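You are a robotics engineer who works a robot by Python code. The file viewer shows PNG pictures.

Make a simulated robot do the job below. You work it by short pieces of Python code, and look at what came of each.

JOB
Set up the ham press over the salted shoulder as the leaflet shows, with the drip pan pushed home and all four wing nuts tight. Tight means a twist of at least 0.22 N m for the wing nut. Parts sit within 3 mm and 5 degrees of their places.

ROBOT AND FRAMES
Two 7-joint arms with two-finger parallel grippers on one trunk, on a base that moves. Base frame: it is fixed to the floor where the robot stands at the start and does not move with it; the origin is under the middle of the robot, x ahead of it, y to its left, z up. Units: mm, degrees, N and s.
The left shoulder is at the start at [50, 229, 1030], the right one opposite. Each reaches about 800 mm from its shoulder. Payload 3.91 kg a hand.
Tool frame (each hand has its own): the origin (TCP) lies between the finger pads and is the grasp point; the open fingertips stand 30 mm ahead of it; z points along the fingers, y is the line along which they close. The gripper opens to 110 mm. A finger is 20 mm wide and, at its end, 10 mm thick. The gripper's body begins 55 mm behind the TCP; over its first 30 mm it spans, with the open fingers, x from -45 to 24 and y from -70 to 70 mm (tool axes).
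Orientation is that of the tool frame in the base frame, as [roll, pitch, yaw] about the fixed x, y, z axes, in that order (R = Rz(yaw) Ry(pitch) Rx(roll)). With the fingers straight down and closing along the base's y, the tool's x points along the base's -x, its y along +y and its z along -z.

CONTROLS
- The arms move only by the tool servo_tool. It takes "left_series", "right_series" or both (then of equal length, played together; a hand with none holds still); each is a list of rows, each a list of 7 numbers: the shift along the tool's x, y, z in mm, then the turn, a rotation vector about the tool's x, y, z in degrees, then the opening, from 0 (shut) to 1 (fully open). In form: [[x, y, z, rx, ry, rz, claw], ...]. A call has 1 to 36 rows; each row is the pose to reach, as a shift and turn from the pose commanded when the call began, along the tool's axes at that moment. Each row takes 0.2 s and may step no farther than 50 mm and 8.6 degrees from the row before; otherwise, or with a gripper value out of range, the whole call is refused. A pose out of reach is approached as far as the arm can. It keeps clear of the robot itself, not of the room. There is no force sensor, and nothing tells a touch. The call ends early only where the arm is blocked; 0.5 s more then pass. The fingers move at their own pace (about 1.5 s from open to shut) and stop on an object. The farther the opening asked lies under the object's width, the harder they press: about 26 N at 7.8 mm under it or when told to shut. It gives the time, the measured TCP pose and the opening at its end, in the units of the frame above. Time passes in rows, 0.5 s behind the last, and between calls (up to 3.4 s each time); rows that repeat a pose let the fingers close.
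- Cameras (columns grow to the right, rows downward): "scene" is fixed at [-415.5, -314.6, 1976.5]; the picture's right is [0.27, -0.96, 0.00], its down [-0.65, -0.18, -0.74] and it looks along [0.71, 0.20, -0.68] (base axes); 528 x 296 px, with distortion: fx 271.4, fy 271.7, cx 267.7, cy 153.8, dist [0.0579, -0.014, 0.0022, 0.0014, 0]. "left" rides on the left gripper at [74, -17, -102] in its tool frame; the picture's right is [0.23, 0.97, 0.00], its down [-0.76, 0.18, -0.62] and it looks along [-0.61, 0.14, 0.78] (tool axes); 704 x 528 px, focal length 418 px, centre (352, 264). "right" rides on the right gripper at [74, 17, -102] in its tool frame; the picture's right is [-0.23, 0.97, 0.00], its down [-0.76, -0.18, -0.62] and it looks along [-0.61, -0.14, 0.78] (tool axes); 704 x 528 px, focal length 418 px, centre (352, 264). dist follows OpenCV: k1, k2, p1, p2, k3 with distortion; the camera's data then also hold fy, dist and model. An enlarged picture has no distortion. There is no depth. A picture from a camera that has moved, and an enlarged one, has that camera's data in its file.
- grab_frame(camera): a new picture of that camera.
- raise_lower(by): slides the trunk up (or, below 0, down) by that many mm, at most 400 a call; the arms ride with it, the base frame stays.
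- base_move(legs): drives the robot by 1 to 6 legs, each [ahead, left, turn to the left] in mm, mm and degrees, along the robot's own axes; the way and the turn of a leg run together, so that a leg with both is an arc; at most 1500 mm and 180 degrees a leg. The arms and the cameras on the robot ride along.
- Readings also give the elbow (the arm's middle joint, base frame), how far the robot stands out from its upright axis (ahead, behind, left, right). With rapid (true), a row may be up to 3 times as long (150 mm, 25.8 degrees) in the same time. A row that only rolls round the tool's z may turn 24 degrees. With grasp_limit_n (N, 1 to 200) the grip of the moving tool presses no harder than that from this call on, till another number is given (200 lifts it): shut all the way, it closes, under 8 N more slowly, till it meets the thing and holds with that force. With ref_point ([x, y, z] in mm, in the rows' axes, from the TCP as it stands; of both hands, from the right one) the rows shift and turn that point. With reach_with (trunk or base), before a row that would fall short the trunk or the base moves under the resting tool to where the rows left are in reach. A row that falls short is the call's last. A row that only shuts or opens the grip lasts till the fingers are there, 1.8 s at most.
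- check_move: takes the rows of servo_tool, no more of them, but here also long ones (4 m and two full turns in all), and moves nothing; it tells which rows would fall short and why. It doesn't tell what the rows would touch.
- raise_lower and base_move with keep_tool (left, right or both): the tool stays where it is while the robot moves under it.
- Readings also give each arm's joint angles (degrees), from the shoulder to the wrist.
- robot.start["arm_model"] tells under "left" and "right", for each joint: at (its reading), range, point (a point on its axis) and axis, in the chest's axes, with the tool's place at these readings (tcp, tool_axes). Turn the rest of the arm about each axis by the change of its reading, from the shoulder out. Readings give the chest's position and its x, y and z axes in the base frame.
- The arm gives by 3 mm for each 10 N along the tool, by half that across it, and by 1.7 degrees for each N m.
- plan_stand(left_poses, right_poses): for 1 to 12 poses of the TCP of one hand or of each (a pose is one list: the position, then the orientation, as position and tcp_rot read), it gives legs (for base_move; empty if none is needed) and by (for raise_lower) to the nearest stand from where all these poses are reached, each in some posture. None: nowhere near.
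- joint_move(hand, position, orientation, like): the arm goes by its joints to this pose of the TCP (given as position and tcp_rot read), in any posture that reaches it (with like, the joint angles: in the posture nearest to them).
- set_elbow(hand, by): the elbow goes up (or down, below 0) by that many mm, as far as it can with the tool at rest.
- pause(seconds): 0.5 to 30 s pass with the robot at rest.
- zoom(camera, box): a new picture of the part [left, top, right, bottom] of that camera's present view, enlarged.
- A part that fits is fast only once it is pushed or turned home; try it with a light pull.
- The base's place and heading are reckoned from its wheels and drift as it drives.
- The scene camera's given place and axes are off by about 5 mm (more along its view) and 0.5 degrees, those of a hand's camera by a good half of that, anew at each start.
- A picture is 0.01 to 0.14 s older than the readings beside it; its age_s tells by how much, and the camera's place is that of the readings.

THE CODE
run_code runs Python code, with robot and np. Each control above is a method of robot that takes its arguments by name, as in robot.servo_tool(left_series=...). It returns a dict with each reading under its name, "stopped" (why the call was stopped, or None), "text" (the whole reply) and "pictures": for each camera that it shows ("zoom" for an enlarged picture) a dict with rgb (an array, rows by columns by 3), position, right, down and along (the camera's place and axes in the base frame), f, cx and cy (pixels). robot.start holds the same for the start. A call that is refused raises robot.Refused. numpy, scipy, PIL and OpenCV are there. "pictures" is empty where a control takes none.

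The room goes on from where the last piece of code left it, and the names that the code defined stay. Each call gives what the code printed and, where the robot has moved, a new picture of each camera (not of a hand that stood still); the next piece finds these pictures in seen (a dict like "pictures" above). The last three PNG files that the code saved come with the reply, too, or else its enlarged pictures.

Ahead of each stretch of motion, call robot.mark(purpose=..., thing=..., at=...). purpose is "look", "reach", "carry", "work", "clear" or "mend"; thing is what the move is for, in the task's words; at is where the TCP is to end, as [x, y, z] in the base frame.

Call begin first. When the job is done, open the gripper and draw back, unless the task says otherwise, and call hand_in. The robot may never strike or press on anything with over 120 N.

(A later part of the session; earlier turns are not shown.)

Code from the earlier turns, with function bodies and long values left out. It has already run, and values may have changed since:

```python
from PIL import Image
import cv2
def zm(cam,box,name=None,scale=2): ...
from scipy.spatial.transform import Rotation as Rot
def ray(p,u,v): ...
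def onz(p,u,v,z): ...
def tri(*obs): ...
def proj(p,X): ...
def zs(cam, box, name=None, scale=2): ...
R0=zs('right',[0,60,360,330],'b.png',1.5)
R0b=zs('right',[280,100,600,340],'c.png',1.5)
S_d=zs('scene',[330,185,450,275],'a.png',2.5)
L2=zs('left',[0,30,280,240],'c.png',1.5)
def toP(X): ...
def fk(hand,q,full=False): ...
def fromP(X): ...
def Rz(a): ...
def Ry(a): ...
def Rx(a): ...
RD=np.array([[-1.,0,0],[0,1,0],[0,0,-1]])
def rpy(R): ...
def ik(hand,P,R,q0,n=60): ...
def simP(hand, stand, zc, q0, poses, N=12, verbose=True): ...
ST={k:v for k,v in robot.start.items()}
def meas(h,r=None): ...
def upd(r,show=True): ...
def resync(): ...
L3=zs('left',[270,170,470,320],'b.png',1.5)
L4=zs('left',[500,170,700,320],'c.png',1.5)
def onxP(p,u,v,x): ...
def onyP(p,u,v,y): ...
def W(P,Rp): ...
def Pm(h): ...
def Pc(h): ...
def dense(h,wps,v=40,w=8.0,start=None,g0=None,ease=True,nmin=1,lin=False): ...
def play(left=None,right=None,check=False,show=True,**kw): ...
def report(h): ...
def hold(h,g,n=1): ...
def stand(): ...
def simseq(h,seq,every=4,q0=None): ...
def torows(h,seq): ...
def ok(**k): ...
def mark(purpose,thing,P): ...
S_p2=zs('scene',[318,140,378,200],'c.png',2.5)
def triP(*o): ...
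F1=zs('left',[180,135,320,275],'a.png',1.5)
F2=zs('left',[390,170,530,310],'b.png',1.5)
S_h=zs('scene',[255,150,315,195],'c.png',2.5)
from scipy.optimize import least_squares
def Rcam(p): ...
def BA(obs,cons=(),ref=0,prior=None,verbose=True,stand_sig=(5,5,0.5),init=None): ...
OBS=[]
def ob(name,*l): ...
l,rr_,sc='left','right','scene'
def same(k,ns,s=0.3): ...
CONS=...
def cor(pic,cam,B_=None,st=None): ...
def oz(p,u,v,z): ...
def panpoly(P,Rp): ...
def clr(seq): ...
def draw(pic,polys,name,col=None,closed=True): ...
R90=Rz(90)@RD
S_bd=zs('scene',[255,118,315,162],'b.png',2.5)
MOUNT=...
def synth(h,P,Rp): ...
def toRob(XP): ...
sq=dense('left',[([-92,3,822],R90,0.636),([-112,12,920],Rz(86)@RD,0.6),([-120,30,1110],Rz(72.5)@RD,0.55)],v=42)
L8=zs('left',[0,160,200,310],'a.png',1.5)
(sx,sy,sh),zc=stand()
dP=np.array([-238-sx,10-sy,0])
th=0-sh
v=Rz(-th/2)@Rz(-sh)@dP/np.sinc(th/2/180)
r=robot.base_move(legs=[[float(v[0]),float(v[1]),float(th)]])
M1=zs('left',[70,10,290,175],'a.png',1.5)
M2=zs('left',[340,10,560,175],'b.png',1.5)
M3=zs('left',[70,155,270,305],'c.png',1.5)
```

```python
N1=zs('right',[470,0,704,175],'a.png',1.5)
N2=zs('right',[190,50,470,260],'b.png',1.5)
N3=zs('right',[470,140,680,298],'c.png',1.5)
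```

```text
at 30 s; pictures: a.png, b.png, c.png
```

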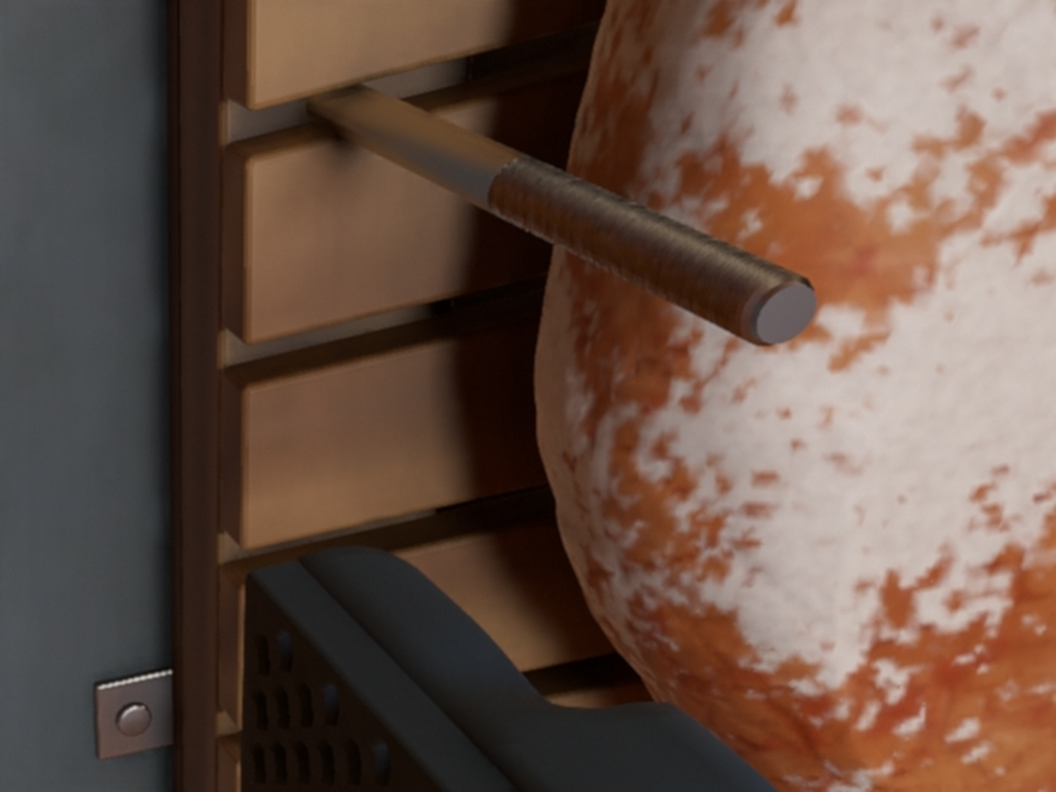

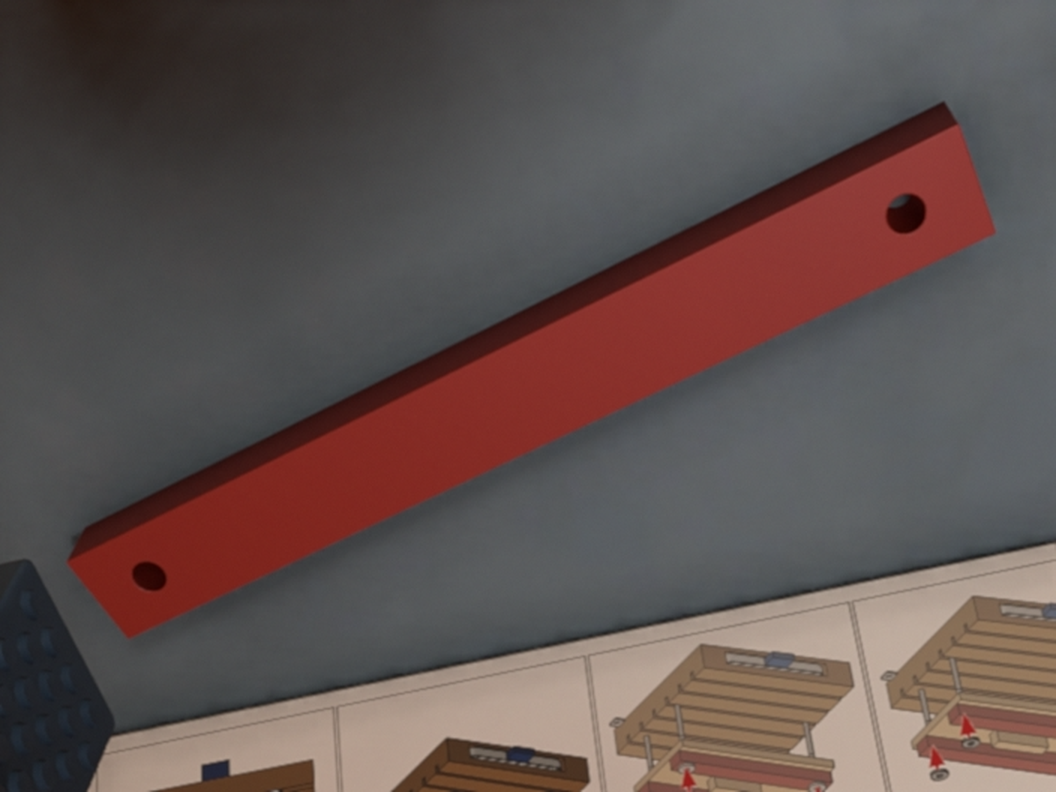

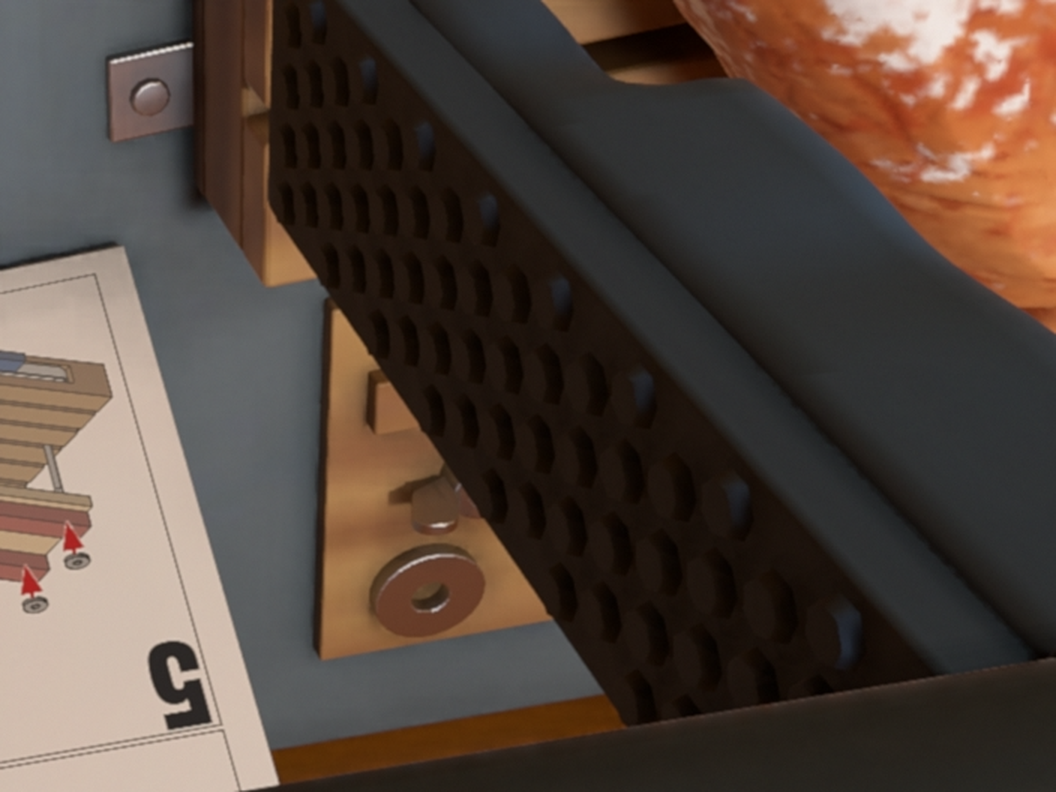

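```python
from scipy.ndimage import map_coordinates, gaussian_filter
def ell(pic,u,v,a,b=None,ang=0,tol=0.22,arc=None):
    im=gaussian_filter(pic['rgb'].astype(float),(1.2,1.2,0));b=b or a
    E=((u,v),(2*a,2*b),ang)
    for it in range(3):
        (u,v),(A,Bb),ang=E;t=np.radians(np.arange(0,360,4.));ca,sa=np.cos(np.radians(ang)),np.sin(np.radians(ang))
        dx=A/2*np.cos(t)*ca-Bb/2*np.sin(t)*sa;dy=A/2*np.cos(t)*sa+Bb/2*np.sin(t)*ca
        s=np.linspace(1-tol,1+tol,41);tol=max(tol*0.6,0.06)
        X=u+dx[:,None]*s;Y=v+dy[:,None]*s
        pr=np.stack([map_coordinates(im[...,k],[Y-.5,X-.5],order=1) for k in range(3)],-1)
        g=np.linalg.norm(np.gradient(pr,axis=1),axis=-1);j=g[:,1:-1].argmax(1)+1;ii=np.arange(len(t))
        pts=np.c_[X[ii,j],Y[ii,j]];keep=g[ii,j]>0.15*np.median(g[ii,j])
        for k in range(4):
            E=cv2.fitEllipse(pts[keep].astype(np.float32));(u,v),(A,Bb),ang=E
            d=(pts-[u,v])@Rz(ang)[:2,:2];e=np.abs(np.hypot(d[:,0]/(A/2),d[:,1]/(Bb/2))-1)*A/2
            keep=e<max(0.6,2.0*np.median(e))
    return E,pts[keep]
def ells(items,name='a.png'):
    tiles=[];out=[]
    for pic,u,v,*ab in items:
        E,pts=ell(pic,u,v,*ab);(cu,cv_),(A,Bb),ang=E;r=int(max(A,Bb)*0.85);s=240/(2*r)
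        Mx=np.array([[s,0,120-s*(cu-.5)],[0,s,120-s*(cv_-.5)]]);t=cv2.warpAffine(pic['rgb'],Mx,(240,240),flags=cv2.INTER_CUBIC)
        cv2.ellipse(t,((120,120),(A*s,Bb*s),ang),(0,255,0),1,cv2.LINE_AA);tiles.append(t);out.append((cu,cv_,A,Bb));print(np.round([cu,cv_,A,Bb],1),len(pts))
    while len(tiles)%5: tiles.append(np.zeros((240,240,3),np.uint8))
    Image.fromarray(np.vstack([np.hstack(tiles[i:i+5]) for i in range(0,len(tiles),5)])).save(name);return out
E=ells([(M1,239,309,37,31,45),(M1,811,473,33,29,45),(M3,312,679,27,18,15),(M1,777,310,39),(M2,503,538,35),(L8,52,723,33,19,20),(N1,786,313,34,26,-50),(N2,905,213,20),(N2,149,576,18,14,30),(N3,430,597,19,16,-20),
 (S_bd,499,150,16,10),(S_bd,317,273,16,10),(R0,794,268,15,13),(R0,84,191,18,13,40),(R0,181,630,13,8,25),(R0,719,601,12,9),(L3,101,358,22,18),(S_d,755,530,12,10,40),(S_d,923,272,12,9,30),(S_p2,855,717,15,12,30)])
```

```text
[238.9 310.1  56.7  80. ] 85
[810.8 474.2  57.1  68.4] 86
[312.6 680.4  34.1  55.4] 85
[776.1 311.6  69.6  84.3] 64
[502.5 540.6  64.1  73.8] 81
[ 51.6 724.8  33.3  66.4] 73
[787.2 313.6  46.   75.2] 74
[906.1 213.7  37.2  41.9] 86
[149.5 576.5  27.2  34.9] 85
[430.1 595.9  25.3  38.3] 68
[500.1 150.5  18.8  29.5] 86
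[317.8 274.5  20.2  30.9] 86
[793.9 268.8  24.7  29. ] 87
[ 84.1 191.7  22.3  36.8] 85
[180.3 630.2  14.2  25.8] 90
[719.3 601.1  16.7  22.4] 84
[101.2 358.4  34.2  42.7] 87
[755.4 530.9  17.2  24.3] 82
[923.2 272.6  13.8  22. ] 89
[855.1 718.8  20.3  29.4] 82
at 30 s; pictures: a.png
```

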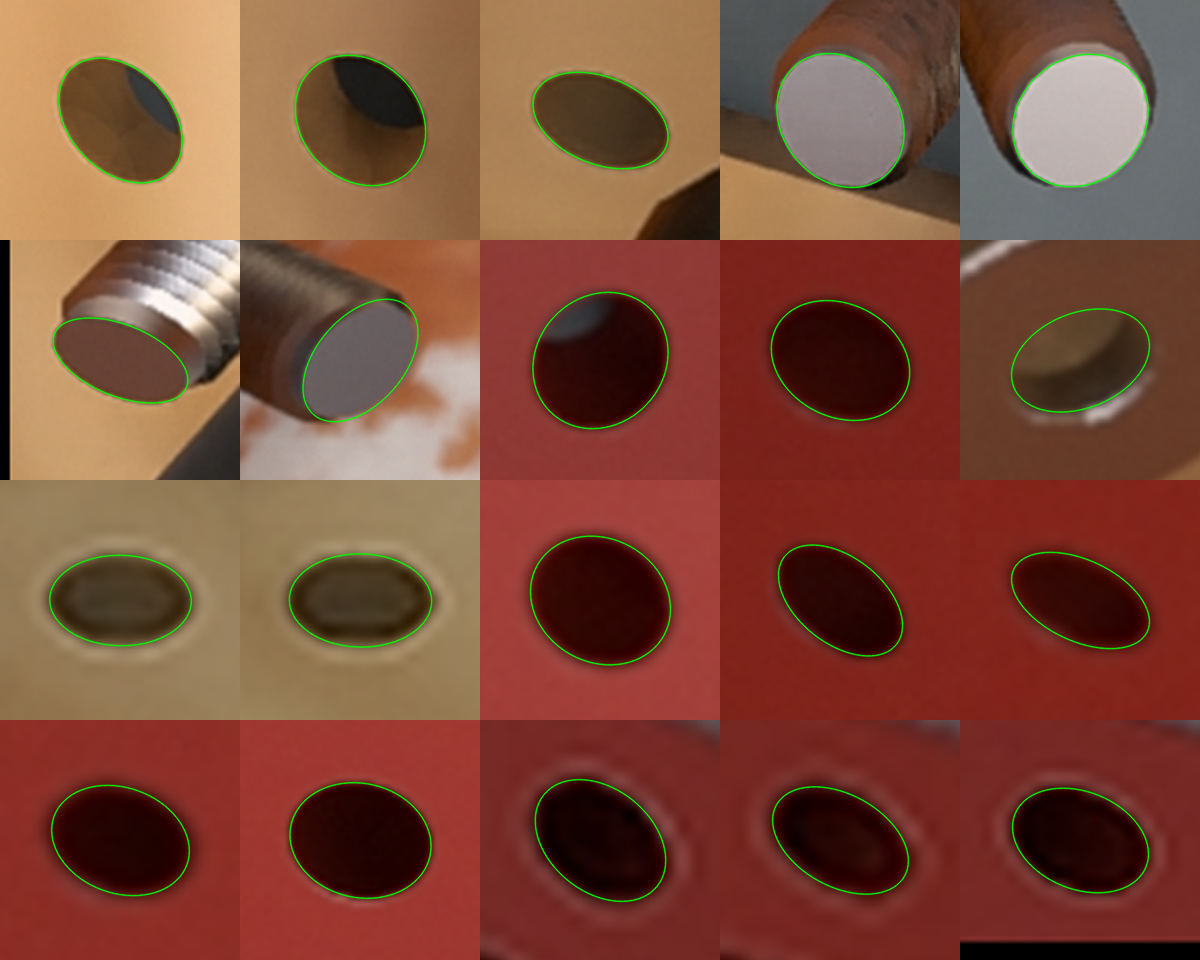

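```python
OBS=[o for o in OBS if o[0] not in ('b1hL','b1hR','b2hL','b2hR')]
ob('b1hL',(R0,rr_,0,793.9,268.8,.7),(L3,l,1,101.2,358.4,.7));ob('b1hR',(R0,rr_,0,84.1,191.7,.7),(S_d,sc,0,755.4,530.9,.8))
ob('b2hR',(R0,rr_,0,180.3,630.2,.7),(S_d,sc,0,923.2,272.6,.8),(N2,rr_,2,149.5,576.5,.7));ob('b2hL',(R0,rr_,0,719.3,601.1,.7),(S_p2,sc,0,855.1,718.8,.8),(N2,rr_,2,906.1,213.7,.7))
ob('hBR',(M1,l,2,238.9,310.1,.8),(S_bd,sc,0,1031,439.5,1.5));ob('hFR',(M1,l,2,810.8,474.2,.8),(S_bd,sc,0,854,584,1.5))
ob('hBL',(M3,l,2,312.6,680.4,.8),(S_bd,sc,0,500.1,150.5,.8));ob('hFL',(S_bd,sc,0,317.8,274.5,.8))
ob('rL1',(M2,l,2,502.5,540.6,1),(L8,l,1,51.6,724.8,1.2),(S_bd,sc,0,887,484.5,1.5));ob('rL2',(M1,l,2,776.1,311.6,1),(S_bd,sc,0,1074.5,309,1.5))
ob('rR1',(N1,rr_,2,787.2,313.6,1.2),(S_p2,sc,0,636.5,371,1.5));ob('rR2',(S_p2,sc,0,758,216,2))
ob('FLt',(M2,l,2,995,501,3));ob('s1b',(M2,l,2,814,460,3));ob('s2b',(M2,l,2,581,405,3),(L8,l,1,885,233,3));ob('s3f',(M2,l,2,531,392,3),(L8,l,1,838,237,3));ob('s3b',(M2,l,2,336,347,3),(L8,l,1,659,252,3));ob('s4f',(M2,l,2,286,334,3),(L8,l,1,612,255,3))
ob('s5f',(M2,l,2,32,275,3),(L8,l,1,387,274,3),(S_h,sc,0,874,186,2))
ob('s7b',(M1,l,2,568,97,3),(S_bd,sc,0,1078,533,2))
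ob('s3bR',(N1,rr_,2,250,109,3),(R0b,rr_,0,100,497,2.5),(L3,l,1,367,724,2.5));ob('s4bR',(N1,rr_,2,246,343,3),(R0b,rr_,0,89,585,2.5))
ob('BRt',(N3,rr_,2,265,285,3),(S_p2,sc,0,791,410,2));ob('brk',(N1,rr_,2,134,717,2),(R0b,rr_,0,53,680,2),(S_p2,sc,0,766,537,2))
ob('wR',(N3,rr_,2,430,598,2),(S_p2,sc,0,782,244,2));ob('trayBR',(N3,rr_,2,320,658,2),(S_p2,sc,0,849,250,2))
ob('cBR',(M1,l,2,62,142,2),(S_bd,sc,0,1127,427,2));ob('cBL',(M3,l,2,189,716,2),(S_bd,sc,0,510,97,2))
def dist(d,a,b): return np.linalg.norm((d[a]-d[b])[:2])
def rect(a,b,c,e,s=.15): # a-b front pair (L,R), c-e back pair
    return lambda d:np.r_[((d[a]-d[b])-(d[c]-d[e]))[:2],(dist(d,a,e)-dist(d,b,c))]/s
CONS2=[same(2,['FLt','s1b','s3f','s3b','s4f','s2b','FRt','s5f','s7b','s3bR','s4bR','BRt'])]+CONS[1:]+[same(2,['rL1','rL2','rR1','rR2'],.15),same(2,['hFL','hFR','hBL','hBR','cBR','cBL'],.15),rect('rL1','rR1','rL2','rR2'),rect('hFL','hFR','hBL','hBR'),
  lambda d:np.array([dist(d,'rL1','rR1')-dist(d,'hFL','hFR'),dist(d,'rL1','rL2')-dist(d,'hFL','hBL'),dist(d,'b1hL','b1hR')-dist(d,'rL1','rR1'),dist(d,'b2hL','b2hR')-dist(d,'rL1','rR1')])/.15]
B=BA(OBS,CONS2,ref=2,init={'rR2':[262,-140,985],'hFL':[314,522,780]})
d=B['pts'];print(dist(d,'rL1','rR1'),dist(d,'rL1','rL2'))
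```

```text
cost 54.8 dof 162
BRt [ 330.7 -160.9  819.5] [1.5 1.3 2. ]
FLb [  0.2 165.3 761.7] [0.9 0.8 2. ]
FLm [  0.1 164.5 801.7] [1.  0.8 2. ]
FLt [  0.4 164.7 819.5] [0.9 0.8 1.9]
FRb [   2.8 -163.4  761.8] [1.2 1.2 2.1]
FRt [   2.6 -163.2  819.5] [1.2 1.2 2. ]
b1hL [  21.1 -226.7  786.9] [1.2 1.2 2.1]
b1hR [  35.4 -509.8  786.9] [1.7 1.7 2.1]
b2hL [ 206.9 -256.1  786.9] [1.3 1.3 2.1]
b2hR [ 272.5 -531.9  786.9] [1.8 1.8 2.1]
brk [ 301.9 -173.9  765.1] [2.2 1.3 3. ]
cBL [458.2 534.8 777.9] [1.6 1.5 2.2]
cBR [436.6 207.1 777.9] [1.2 1.1 2.2]
hBL [425.  514.7 777.8] [1.4 1.3 2.2]
hBR [406.6 231.9 777.9] [1.1 1.  2.2]
hFL [309.6 522.2 777.9] [1.3 1.2 2.2]
hFR [291.1 239.4 777.9] [0.9 0.9 2.2]
rL1 [141.8 143.9 984.8] [0.8 0.8 1.8]
rL2 [257.5 144.8 984.8] [0.9 0.9 1.8]
rR1 [ 144.  -139.6  984.8] [1.1 1.  1.8]
rR2 [ 259.7 -138.7  984.8] [1.1 1.1 1.8]
s1b [ 39.1 165.2 819.5] [0.9 0.8 1.9]
s2b [ 87.  165.5 819.5] [0.9 0.8 2. ]
s3b [135.4 166.  819.5] [0.9 0.8 2. ]
s3bR [ 138.6 -162.3  819.5] [1.2 1.2 2. ]
s3f [ 96.8 165.6 819.5] [0.9 0.8 1.9]
s4bR [ 186.5 -162.1  819.5] [1.3 1.2 2. ]
s4f [145.  165.9 819.5] [0.9 0.8 2. ]
s5f [193.4 166.5 819.5] [0.9 0.9 2. ]
s7b [328.3 167.4 819.5] [1.1 1.  2. ]
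slotLb [  1.6 112.5 771.8] [1.1 0.9 2.2]
slotLt [  1.5 112.7 801.6] [1.1 0.9 2. ]
slotRb [   2.6 -110.8  771.8] [1.2 1.1 2.2]
slotRt [   2.8 -110.7  801.8] [1.1 1.1 2. ]
tabFL [-53.8 546.4 761.7] [1.9 1.6 2.1]
tabFO [ 98.4 213.2 782.4] [1.1 0.9 2.2]
trayBR [ 510.1 -123.1  763.6] [7.9 1.6 7.5]
wR [482.7 -95.8 774.3] [6.3 1.4 6.1]
white [ 49.4 -65.  884.4] [1.8 1.2 2.6]
left [-0.96, 0.52, -1.38, -0.24, -0.03, 0.26] [0.79, 1.24, 1.52, 0.1, 0.1, 0.1]
right [-0.85, 2.05, 5.56, -0.01, 0.03, 0.04] [1.27, 1.39, 1.65, 0.12, 0.11, 0.11]
scene [-3.17, 0.77, 0.31, -0.35, 0.01, -0.08] [2.42, 2.23, 2.92, 0.07, 0.1, 0.11]
stand 0 [3.13, -1.13, -0.1] [1.17, 1.13, 0.1]
stand 1 [3.08, -1.48, -0.12] [1.06, 0.9, 0.13]
283.4559442151258 115.71215414796757
at 30 s; pictures: none, as the robot has not moved
```

```python
F3=zs('right',[140,180,260,270],'a.png',1.5)
F4=zs('right',[490,105,610,195],'b.png',1.5)
def toolpic(h,pic,e=np.zeros(6)):
    t,M=MOUNT[h];q=dict(pic);R2=M@Rot.from_rotvec(np.radians(e[3:])).as_matrix();q['position']=t+M@e[:3];q['right'],q['down'],q['along']=R2.T;return q
for nm,F,s in (('F3',F3,-1),('F4',F4,1)):
    for x in (10,-10):
        print(nm,x,proj(toolpic('right',F),[x,s*55.8,30]),proj(toolpic('right',F,B['C']['right']),[x,s*55.8,30]))
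for nm,F,s,w in (('F1',F1,-1,60.7),('F2',F2,1,60.7),('L2',L2,-1,110),('L4',L4,1,110)):
    for x in (10,-10):
        print(nm,x,proj(toolpic('left',F),[x,s*(w/2+.8),30]),proj(toolpic('left',F,B['C']['left']),[x,s*(w/2+.8),30]))
```

```text
F3 10 [502.8 236.7] [470.  166.8]
F3 -10 [704.7 613.3] [681.6 561.9]
F4 10 [186.5 306.4] [266.8 201.4]
F4 -10 [184.2 771.3] [257.7 693. ]
F1 10 [631.4 118.4] [649.9 107.3]
F1 -10 [598.8 403.1] [617.4 390.3]
F2 10 [433.1 131.8] [443.2 114.7]
F2 -10 [327.7 385. ] [338.7 366.9]
L2 10 [727.1 414.1] [742.1 408.5]
L2 -10 [728.1 613.4] [742.9 606.3]
L4 10 [ 36.2 194.8] [ 42.9 176.9]
L4 -10 [-85.  420.8] [-77.1 402.1]
at 30 s; pictures: a.png, b.png
```

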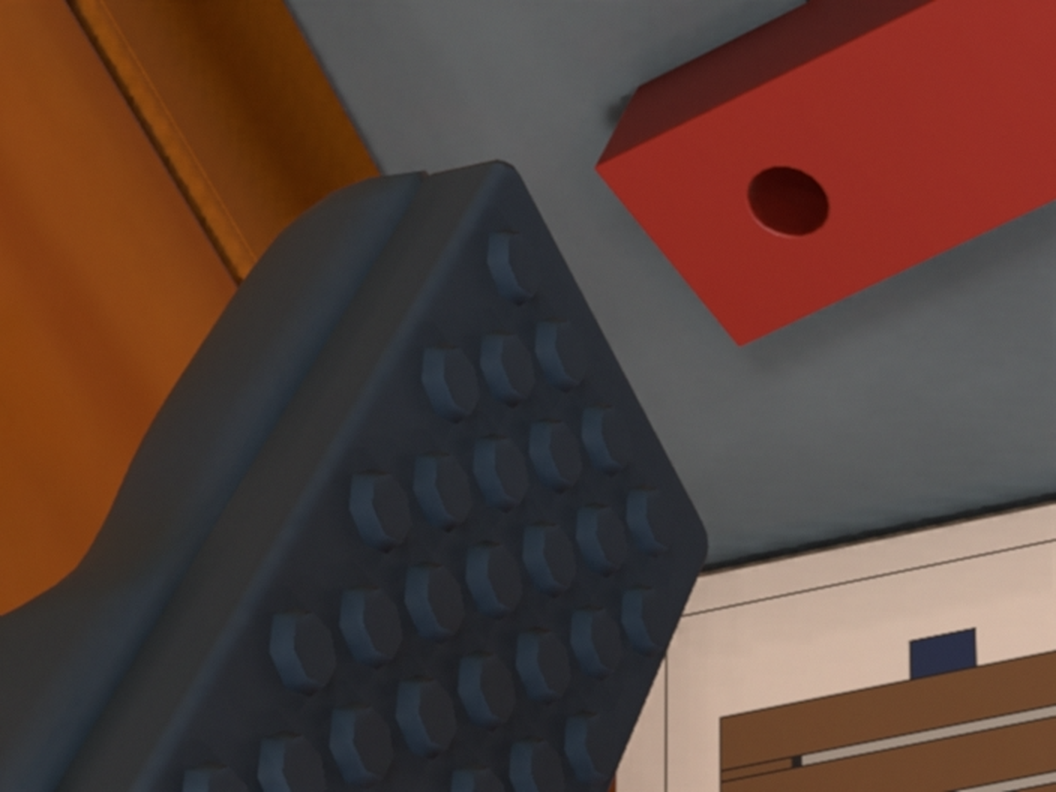

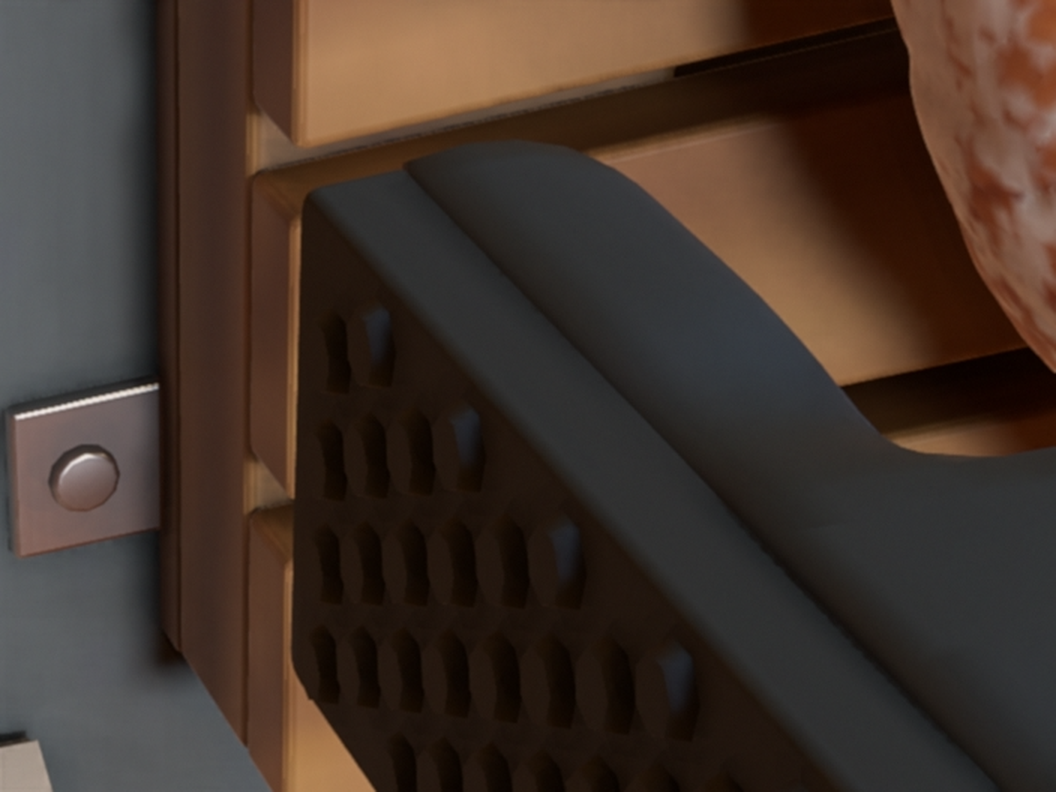

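```python
FO={'right':[(F3,10,-1,110,509,155),(F3,-10,-1,110,712,545),(F4,10,1,110,304,187),(F4,-10,1,110,291,678)],
    'left':[(F1,10,-1,60.7,642,118),(F2,10,1,60.7,440,125),(F2,-10,1,60.7,337,378),(L2,10,-1,110,737,418),(L2,-10,-1,110,738,614),(L4,10,1,110,45,187)]}
PRI={}
for h in FO:
    def rs(x):
        e=x[:6];g=x[6:]
        r=[(proj(toolpic(h,F,e),[xx+g[0],s*(w/2+.7+g[1])+g[3],30+g[2]])-[u,v])/(0.15*F['f']/160) for F,xx,s,w,u,v in FO[h]]
        return np.r_[np.ravel(r),e/np.array([2,2,3.5,.25,.25,.25]),g/np.array([.3,.3,.5,.3])]
    s=least_squares(rs,np.zeros(10));cov=np.linalg.inv(s.jac.T@s.jac)[:6,:6]
    PRI[h]=(s.x[:6],np.linalg.cholesky(np.linalg.inv(cov)).T);print(h,s.x.round(2).tolist(),np.sqrt(np.diag(cov)).round(2).tolist(),2*s.cost)
B=BA(OBS,CONS2,ref=2,prior=PRI,init=B['pts'])
d=B['pts'];print(dist(d,'rL1','rR1'),dist(d,'rL1','rL2'))
def diam(pic,cam,E_,z):
    c=cor(pic,cam);E_,pts=E_;Q=np.array([oz(c,u,v,z)[:2] for u,v in pts]);A=np.c_[2*Q,np.ones(len(Q))];s=np.linalg.lstsq(A,(Q**2).sum(1),rcond=None)[0];return s[:2],2*np.sqrt(s[2]+s[0]**2+s[1]**2)
print('hole',diam(M1,'left',ell(M1,239,309,37,31,45),d['hBR'][2]),'rod top',diam(M2,'left',ell(M2,503,538,35),d['rL1'][2]),'bar hole',diam(N2,'right',ell(N2,905,213,20),d['b2hL'][2]))
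c=cor(M2,'left');print('rod dia',np.linalg.norm(oz(c,458,548,d['rL1'][2]-2)-oz(c,540,517,d['rL1'][2]-2)))
c=cor(M3,'left');zb=d['hBR'][2]
print('handle base',oz(c,515,87,zb),oz(c,622,118,zb),'top',[onyP(c,466,146,oz(c,515,87,zb)[1]),onyP(c,584,172,oz(c,622,118,zb)[1])])
```

```text
right [-1.9, 2.36, 4.91, -0.12, -0.07, 0.01, 0.05, 0.25, 0.01, 0.06] [0.71, 0.7, 0.75, 0.23, 0.22, 0.08] 7.3142688714057185
left [-0.16, 0.15, -0.61, -0.06, -0.22, 0.29, 0.0, 0.08, 0.02, 0.0] [0.64, 0.7, 0.66, 0.22, 0.2, 0.08] 5.031528195966023
cost 51.8 dof 162
BRt [ 330.6 -161.7  818.8] [1.2 0.9 0.9]
FLb [  0.1 165.  760.9] [0.8 0.8 1. ]
FLm [  0.1 164.2 800.9] [0.8 0.8 0.9]
FLt [  0.3 164.4 818.8] [0.8 0.7 0.8]
FRb [   2.5 -164.1  760.9] [0.8 0.8 1.1]
FRt [   2.3 -163.8  818.8] [0.8 0.8 0.9]
b1hL [  20.8 -227.5  786.1] [0.8 0.8 1.1]
b1hR [  34.9 -510.9  786.2] [1.  1.1 1.1]
b2hL [ 206.7 -257.   786.1] [0.9 0.8 1.1]
b2hR [ 272.2 -533.1  786.1] [1.  1.1 1.1]
brk [ 301.6 -174.8  764.5] [1.9 0.9 2.5]
cBL [458.9 534.5 777.1] [1.4 1.2 1.2]
cBR [437.  206.5 777.1] [1.1 0.9 1.2]
hBL [425.7 514.4 777.1] [1.2 1.1 1.2]
hBR [406.9 231.3 777.1] [1.  0.8 1.2]
hFL [310.1 522.1 777.1] [1.1 1.  1.2]
hFR [291.4 239.  777.1] [0.8 0.8 1.2]
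rL1 [141.8 143.4 984.3] [0.6 0.6 0.7]
rL2 [257.5 144.3 984.3] [0.7 0.6 0.7]
rR1 [ 143.9 -140.3  984.3] [0.6 0.7 0.7]
rR2 [ 259.6 -139.5  984.3] [0.7 0.7 0.7]
s1b [ 39.1 164.9 818.8] [0.8 0.7 0.9]
s2b [ 87.1 165.2 818.8] [0.8 0.7 0.9]
s3b [135.5 165.6 818.8] [0.7 0.7 0.9]
s3bR [ 138.4 -163.   818.8] [0.9 0.8 0.9]
s3f [ 96.9 165.2 818.8] [0.8 0.7 0.9]
s4bR [ 186.3 -162.9  818.8] [1.  0.9 0.9]
s4f [145.1 165.5 818.7] [0.7 0.7 0.9]
s5f [193.5 166.1 818.8] [0.8 0.7 0.9]
s7b [328.5 166.9 818.8] [1.  0.8 0.9]
slotLb [  1.6 112.2 771. ] [1.  0.8 1.3]
slotLt [  1.5 112.4 800.8] [1.  0.8 1. ]
slotRb [   2.4 -111.3  771. ] [0.9 0.8 1.3]
slotRt [   2.5 -111.2  801. ] [0.8 0.8 1. ]
tabFL [-53.4 546.5 760.9] [1.8 1.6 1.1]
tabFO [ 98.5 212.8 781.6] [1.  0.9 1.3]
trayBR [ 508.2 -124.5  764.7] [7.6 1.2 7.1]
wR [481.3 -97.1 775. ] [6.  1.  5.6]
white [ 49.3 -65.5 883.6] [1.7 1.  2. ]
left [-0.61, -0.14, -1.18, -0.25, -0.09, 0.29] [0.38, 0.44, 0.54, 0.09, 0.07, 0.05]
right [-2.21, 2.57, 5.56, 0.04, 0.05, 0.04] [0.41, 0.49, 0.59, 0.11, 0.09, 0.06]
scene [-2.64, 1.31, -0.92, -0.35, 0.02, -0.07] [2.06, 1.98, 1.93, 0.07, 0.08, 0.07]
stand 0 [3.43, -1.54, -0.06] [1.02, 0.94, 0.09]
stand 1 [3.4, -1.41, -0.12] [0.91, 0.78, 0.13]
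283.747751169843 115.76269064247904
hole (array([406.9, 231.3]), np.float64(13.292703054509701)) rod top (array([141.8, 143.4]), np.float64(7.938281136098506)) bar hole (array([ 206.7, -257.1]), np.float64(11.931881444509296))
rod dia 9.690429893777143
handle base [366.1 327.7 777.1] [343.9 330.1 777.1] top [array([366.8, 327.7, 804.3]), array([344.3, 330.1, 801.7])]
at 30 s; pictures: none, as the robot has not moved
```

```python
def vis(h,P,Rp,w,pts):
    t,M=MOUNT[h];out={}
    boxes=[([-10,w/2,-55],[10,w/2+16,30]),([-10,-w/2-16,-55],[10,-w/2,30]),([-45,-62,-100],[24,62,-55])]
    for n,X in pts.items():
        Xt=Rp.T@(np.array(X,float)-P);c=M.T@(Xt-t);u,v=352+417.6*c[0]/c[2],264+417.6*c[1]/c[2]
        s=t+(Xt-t)*np.linspace(0,1,400)[:,None]
        hid=any(((s>=lo)&(s<=hi)).all(1).any() for lo,hi in boxes)
        out[n]=('out' if not(8<u<696 and 8<v<520 and c[2]>0) else 'hid' if hid else '')+'(%d,%d)'%(u,v)
    return out
PT={k:d[k] for k in ('rL1','rL2','rR1','rR2')};PT.update(wR=[482,-97,775],wL=[480,144,775],w2=[480,64,775],w3=[480,-16,775],trot=[500,75,975],b2=[240,-395,786])
for P,Rp in [([215,-290,1130],Rx(20)@Rz(90)@RD),([225,-290,1130],Rx(22)@Rz(85)@RD),([235,-280,1130],Rx(22)@Rz(85)@RD),([230,-300,1140],Rx(20)@Rz(80)@RD)]:
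    print(P,vis('right',np.array(P,float),Rp,110,PT))
sR=dense('right',[([230,-295,1135],Rx(21)@Rz(84)@RD,1.0)],v=30,w=6.5)
simseq('right',sR,3)
bc=(d['hFL']+d['hFR']+d['hBL']+d['hBR'])/4;ax=d['hFL']+d['hBL']-d['hFR']-d['hBR'];byaw=np.degrees(np.arctan2(-ax[0],ax[1]))
rc=(d['rL1']+d['rR1']+d['rL2']+d['rR2'])/4;ax=d['rL1']+d['rL2']-d['rR1']-d['rR2'];ryaw=np.degrees(np.arctan2(-ax[0],ax[1]));print(bc,byaw,rc,ryaw)
Rb=Rz(90+byaw)@RD
sL=dense('left',[([290,290,1040],Rz(88)@RD,0.5),([bc[0]-4,bc[1]-6,900],Rb,0.42),([bc[0],bc[1],850],Rb,0.42)],v=36)
sL+=dense('left',[([bc[0],bc[1],810],Rb,0.42)],v=16,start=sL[-1][:2],g0=0.42)
simseq('left',sL,3);ok(left=sL,right=sR)
```

```text
[215, -290, 1130] {'rL1': 'hid(466,321)', 'rL2': 'hid(381,334)', 'rR1': '(469,178)', 'rR2': '(323,208)', 'wR': '(151,133)', 'wL': '(239,240)', 'w2': '(216,212)', 'w3': '(188,177)', 'trot': '(192,337)', 'b2': 'out(215,-377)'}
[225, -290, 1130] {'rL1': '(494,300)', 'rL2': '(408,319)', 'rR1': '(490,155)', 'rR2': '(343,198)', 'wR': '(166,136)', 'wL': '(260,235)', 'w2': '(235,209)', 'w3': '(206,177)', 'trot': '(223,334)', 'b2': 'out(187,-404)'}
[235, -280, 1130] {'rL1': '(502,295)', 'rL2': '(414,315)', 'rR1': '(504,141)', 'rR2': '(352,187)', 'wR': '(168,127)', 'wL': '(262,230)', 'w2': '(238,203)', 'w3': '(208,170)', 'trot': '(226,330)', 'b2': 'out(192,-452)'}
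[230, -300, 1140] {'rL1': '(522,297)', 'rL2': 'hid(437,321)', 'rR1': '(505,150)', 'rR2': '(365,202)', 'wR': '(195,159)', 'wL': '(287,249)', 'w2': '(263,224)', 'w3': '(233,195)', 'trot': '(257,345)', 'b2': 'out(194,-318)'}
2 [ 124. -318. 1168.] [ -12.  131.   43.   89.  -45.  108. -166.] err 0.0 0.0 elbow [-133. -445. 1236.]
5 [ 153. -311. 1159.] [ -40.  123.   82.   88.  -58.  115. -172.] err 4.8 1.8 elbow [ -69. -470. 1168.]
6 [ 162. -309. 1156.] [ -49.  122.   93.   89.  -60.  115. -172.] err 13.4 5.2 elbow [ -55. -472. 1149.]
7 [ 172. -307. 1153.] [ -57.  122.  103.   91.  -63.  115. -172.] err 22.5 8.7 elbow [ -42. -473. 1132.]
8 [ 182. -305. 1150.] [ -64.  123.  112.   92.  -65.  115. -172.] err 32.1 12.4 elbow [ -30. -471. 1116.]
9 [ 191. -303. 1147.] [ -66.  124.  115.   92.  -65.  115. -172.] err 42.2 16.5 elbow [ -22. -467. 1113.]
10 [ 201. -301. 1144.] [ -66.  125.  115.   92.  -64.  115. -172.] err 53.2 21.1 elbow [ -17. -463. 1116.]
11 [ 210. -299. 1141.] [ -66.  127.  115.   92.  -64.  115. -172.] err 64.9 25.9 elbow [ -12. -458. 1118.]
code11:19: RuntimeWarning: divide by zero encountered in scalar divide
  dq*=min(1,15/np.abs(dq).max())
12 [ 220. -297. 1138.] [ -66.  128.  115.   92.  -64.  115. -172.] err 76.9 30.8 elbow [  -7. -454. 1120.]
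13 [ 227. -296. 1136.] [ -66.  129.  115.   92.  -63.  115. -172.] err 85.4 34.3 elbow [  -4. -451. 1122.]
14 [ 230. -295. 1135.] [ -66.  129.  115.   92.  -63.  115. -172.] err 89.7 36.1 elbow [  -3. -449. 1122.]
[358.5 376.7 777.1] -3.789120986297048 [200.7   2.  984.3] 0.41873605934067143
2 [ 235.  213. 1091.] [ 127.   36. -100.   79.  -62.  107.  -45.] err 0.0 0.0 elbow [  22.  403. 1184.]
5 [ 286.  285. 1045.] [ 121.   39. -103.   71.  -70.  104.  -61.] err 0.0 0.0 elbow [  29.  419. 1155.]
8 [331. 341. 975.] [ 112.   39. -106.   60.  -74.   98.  -74.] err 0.0 0.0 elbow [  44.  420. 1120.]
11 [356. 373. 885.] [ 103.   39. -108.   52.  -76.   88.  -82.] err 0.0 0.0 elbow [  59.  417. 1078.]
14 [359. 377. 843.] [  98.   39. -108.   52.  -77.   84.  -82.] err 0.0 0.0 elbow [  62.  417. 1060.]
17 [359. 377. 810.] [  95.   38. -109.   51.  -77.   81.  -83.] err 0.0 0.0 elbow [  64.  416. 1045.]
18 rows: right hand would fall short: row 6, 7, 8, 9, 10, 11, 12, 13, 14, 15, 16, 17, 18 (row 6: joint 6, 7 at its end (1 is at the shoulder); short by 5.0 mm and 3.0 degrees; another posture of the arm reaches the last pose; with reach_with the robot looks for a place from which the rows are in reach)
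at 30 s; pictures: scene
```

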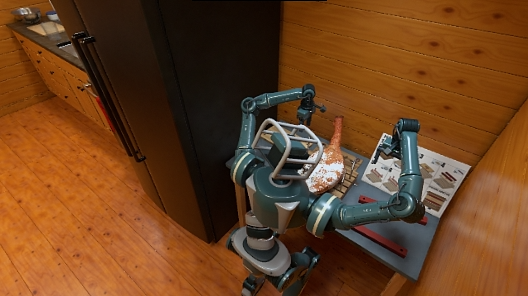

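```python
PT={k:d[k] for k in ('rL1','rL2','rR1','rR2')};PT.update({'h'+k:d[k]+[0,0,22] for k in ('rL1','rL2','rR1','rR2')});PT.update(trot=[500,75,975],w3=[480,-16,775])
for P,Rp,w in [([101,-322,1175],RD,60),([130,-260,1150],Rx(22)@RD,60),([130,-260,1150],Rx(22)@RD,110),([130,-250,1150],Rx(25)@Rz(-10)@RD,70),([140,-240,1150],Rx(28)@Rz(-15)@RD,70),([140,-240,1150],Rx(28)@Rz(-15)@RD,110)]:
    print(P,w,vis('right',np.array(P,float),Rp,w,PT))
    simseq('right',dense('right',[(P,Rp,1)]),20)
```

```text
[101, -322, 1175] 60 {'rL1': 'out(1173,-46)', 'rL2': 'out(1021,144)', 'rR1': '(633,78)', 'rR2': '(609,221)', 'hrL1': 'out(1238,-45)', 'hrL2': 'out(1061,157)', 'hrR1': '(652,87)', 'hrR2': '(622,236)', 'trot': 'out(776,356)', 'w3': '(607,250)'}
0 [ 101. -322. 1175.] [  -7.  133.   39.   91.  -43.  111. -152.] err 0.0 0.0 elbow [-148. -440. 1245.]
[130, -260, 1150] 60 {'rL1': 'out(741,-42)', 'rL2': 'out(701,103)', 'rR1': '(426,77)', 'rR2': 'hid(443,218)', 'hrL1': 'out(774,-44)', 'hrL2': 'out(725,108)', 'hrR1': '(444,83)', 'hrR2': 'hid(458,230)', 'trot': 'hid(600,305)', 'w3': 'hid(453,246)'}
3 [ 130. -260. 1150.] [ -14.  129.   42.   92.  -30.   96. -147.] err 0.0 0.0 elbow [-125. -453. 1224.]
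[130, -260, 1150] 110 {'rL1': 'out(741,-42)', 'rL2': 'out(701,103)', 'rR1': '(426,77)', 'rR2': '(443,218)', 'hrL1': 'out(774,-44)', 'hrL2': 'out(725,108)', 'hrR1': '(444,83)', 'hrR2': '(458,230)', 'trot': 'hid(600,305)', 'w3': '(453,246)'}
3 [ 130. -260. 1150.] [ -14.  129.   42.   92.  -30.   96. -147.] err 0.0 0.0 elbow [-125. -453. 1224.]
[130, -250, 1150] 70 {'rL1': 'out(712,-113)', 'rL2': 'out(699,44)', 'rR1': '(400,76)', 'rR2': '(446,211)', 'hrL1': 'out(746,-123)', 'hrL2': 'out(726,44)', 'hrR1': '(416,79)', 'hrR2': 'hid(462,221)', 'trot': '(633,271)', 'w3': 'hid(470,236)'}
4 [ 130. -250. 1150.] [ -13.  129.   41.   93.  -27.   93. -138.] err 0.0 0.0 elbow [-128. -452. 1227.]
[140, -240, 1150] 70 {'rL1': 'out(666,-148)', 'rL2': '(674,11)', 'rR1': '(368,74)', 'rR2': '(432,206)', 'hrL1': 'out(699,-162)', 'hrL2': 'out(702,8)', 'hrR1': '(384,74)', 'hrR2': '(449,214)', 'trot': '(635,249)', 'w3': 'hid(467,231)'}
5 [ 140. -240. 1150.] [ -15.  130.   40.   92.  -24.   91. -134.] err 0.0 0.0 elbow [-122. -448. 1229.]
[140, -240, 1150] 110 {'rL1': 'out(666,-148)', 'rL2': '(674,11)', 'rR1': '(368,74)', 'rR2': '(432,206)', 'hrL1': 'out(699,-162)', 'hrL2': 'out(702,8)', 'hrR1': '(384,74)', 'hrR2': '(449,214)', 'trot': 'hid(635,249)', 'w3': '(467,231)'}
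5 [ 140. -240. 1150.] [ -15.  130.   40.   92.  -24.   91. -134.] err 0.0 0.0 elbow [-122. -448. 1229.]
at 30 s; pictures: none, as the robot has not moved
```

```python
for P,Rp,w in [([70,-235,1160],Rx(30)@Rz(5)@RD,110),([60,-225,1160],Rx(32)@Rz(0)@RD,110),([50,-220,1160],Rx(34)@Rz(5)@RD,110),([80,-220,1160],Rx(36)@Rz(12)@RD,110),([60,-210,1150],Rx(38)@Rz(10)@RD,110)]:
    print(P,w,vis('right',np.array(P,float),Rp,w,PT))
    simseq('right',dense('right',[(P,Rp,1)]),20)
```

```text
[70, -235, 1160] 110 {'rL1': '(599,75)', 'rL2': 'hid(578,179)', 'rR1': '(357,173)', 'rR2': '(374,282)', 'hrL1': '(621,79)', 'hrL2': 'hid(595,185)', 'hrR1': '(372,183)', 'hrR2': '(387,295)', 'trot': 'hid(509,338)', 'w3': '(383,285)'}
4 [  70. -235. 1160.] [  -6.  121.   44.  104.  -24.   93. -143.] err 0.0 0.0 elbow [-159. -479. 1198.]
[60, -225, 1160] 110 {'rL1': '(585,66)', 'rL2': 'hid(574,170)', 'rR1': '(349,191)', 'rR2': '(378,294)', 'hrL1': '(607,68)', 'hrL2': 'hid(592,176)', 'hrR1': '(364,200)', 'hrR2': '(391,306)', 'trot': 'hid(522,335)', 'w3': '(391,290)'}
5 [  60. -225. 1160.] [  -4.  120.   43.  106.  -22.   91. -137.] err 0.0 0.0 elbow [-165. -481. 1196.]
[50, -220, 1160] 110 {'rL1': '(555,98)', 'rL2': 'hid(541,194)', 'rR1': '(328,205)', 'rR2': '(350,307)', 'hrL1': '(575,102)', 'hrL2': 'hid(557,201)', 'hrR1': '(343,215)', 'hrR2': '(363,319)', 'trot': 'hid(484,348)', 'w3': '(360,299)'}
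5 [  50. -220. 1160.] [  -3.  118.   44.  108.  -22.   90. -140.] err 0.0 0.0 elbow [-167. -487. 1186.]
[80, -220, 1160] 110 {'rL1': '(533,92)', 'rL2': 'hid(510,190)', 'rR1': '(302,168)', 'rR2': '(314,283)', 'hrL1': '(552,97)', 'hrL2': 'hid(525,197)', 'hrR1': '(317,179)', 'hrR2': '(327,296)', 'trot': 'hid(442,342)', 'w3': '(320,287)'}
6 [  80. -220. 1160.] [ -10.  120.   46.  104.  -22.   89. -150.] err 0.0 0.0 elbow [-149. -483. 1190.]
[60, -210, 1150] 110 {'rL1': '(521,108)', 'rL2': '(503,203)', 'rR1': '(296,204)', 'rR2': '(313,311)', 'hrL1': '(540,113)', 'hrL2': 'hid(519,209)', 'hrR1': '(312,215)', 'hrR2': '(327,325)', 'trot': 'hid(443,353)', 'w3': '(319,303)'}
6 [  60. -210. 1150.] [  -7.  116.   45.  110.  -22.   86. -145.] err 0.0 0.0 elbow [-159. -492. 1177.]
at 30 s; pictures: none, as the robot has not moved
```

```python
sR=dense('right',[([80,-230,1160],Rx(32)@Rz(5)@RD,1.0)],v=15,w=4)
print(vis('right',np.array([80,-230,1160.]),Rx(32)@Rz(5)@RD,110,PT))
if ok(left=sL,right=sR):
    mark('reach','board',[bc[0],bc[1],810])
    r=play(left=sL,right=sR,show=False)
    Gb0=zs('left',[230,110,490,340],None,1.2)
    r=play(left=hold('left',0.0));report('right')
    Gb1=zs('left',[230,110,490,340],'a.png',1.2)
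```

```text
{'rL1': '(582,65)', 'rL2': 'hid(563,171)', 'rR1': '(341,165)', 'rR2': '(361,278)', 'hrL1': '(603,68)', 'hrL2': 'hid(580,177)', 'hrR1': '(357,174)', 'hrR2': '(374,290)', 'trot': 'hid(498,333)', 'w3': '(371,283)'}
18 rows: every row is in reach
left P [359.8 376.7 810.9] rpyP [ 0.1 -0.2 86.2] grip 23.8 q [  94.   38. -109.   50.  -77.   80.  -83.] elbP [  68.  413. 1046.] cmd-meas [-1.3  0.  -0.9] [-0.2 -0.1  0. ] chest z 1033.2
right P [  78.9 -230.4 1160. ] rpyP [32.  -2.6  4.1] grip 110.1 q [  -8.  121.   44.  103.  -24.   91. -144.] elbP [-152. -480. 1202.] cmd-meas [1.1 0.4 0. ] [-0.1 -0.1  0.2] chest z 1033.2
at 35 s; pictures: scene, right, left, a.png
```

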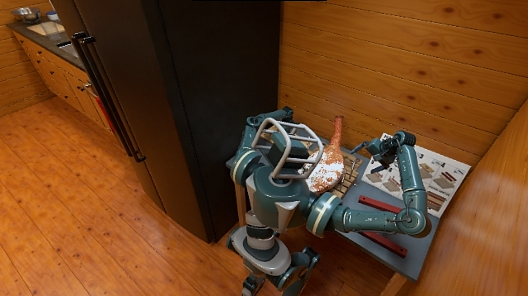

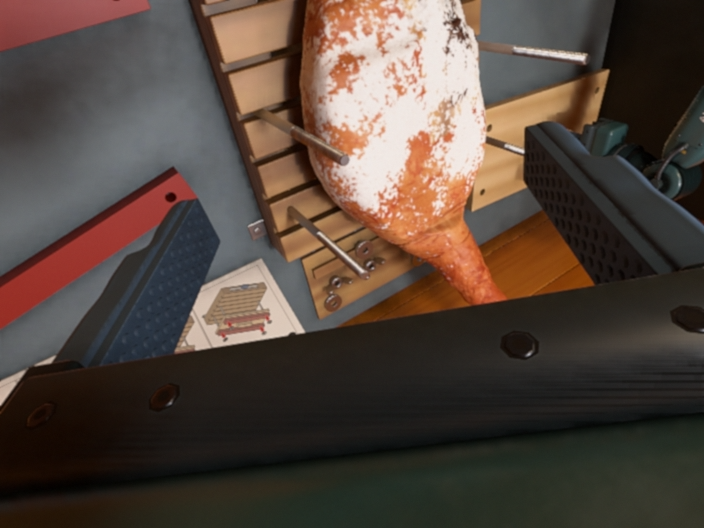

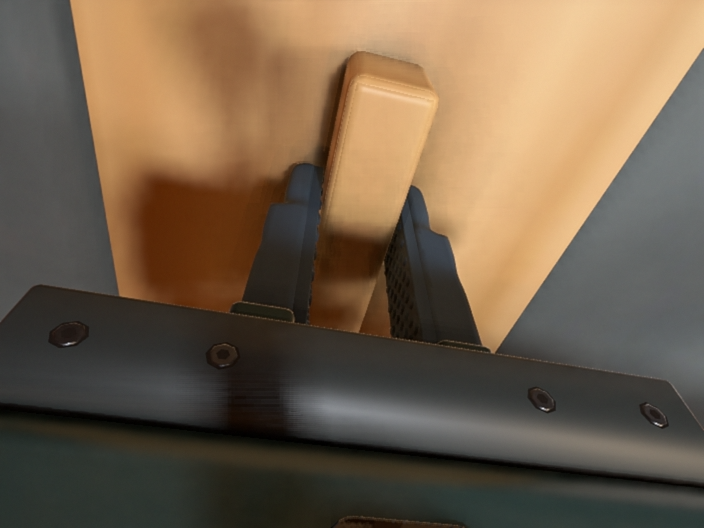

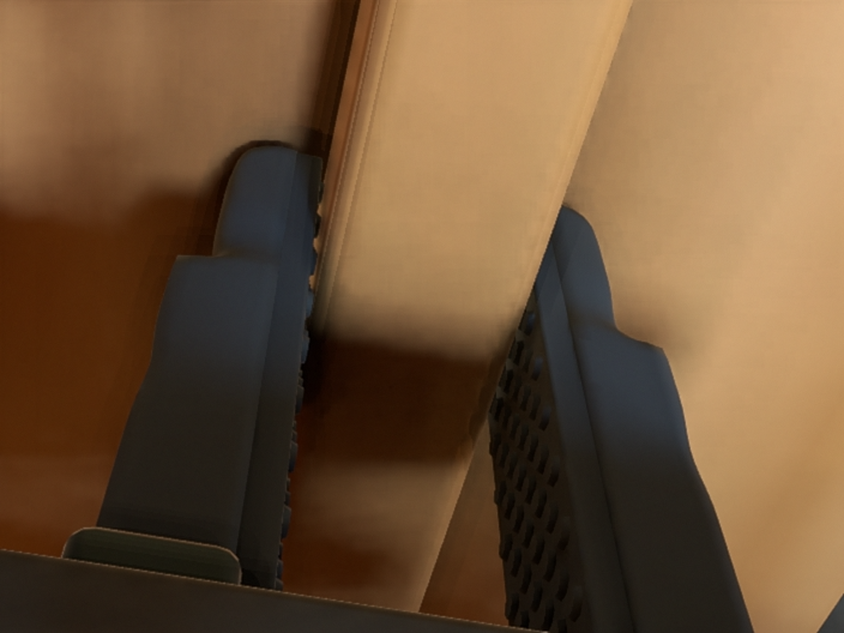

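```python
Gbf=seen['left']
K1=zs('right',[270,200,430,320],'a.png',1.5)
K2=zs('right',[460,20,620,140],'b.png',1.5)
K3=zs('right',[240,80,400,200],'c.png',1.5)
K4=zs('right',[390,160,590,310],None,1.5)
```

```text
at 35 s; pictures: a.png, b.png, c.png
```

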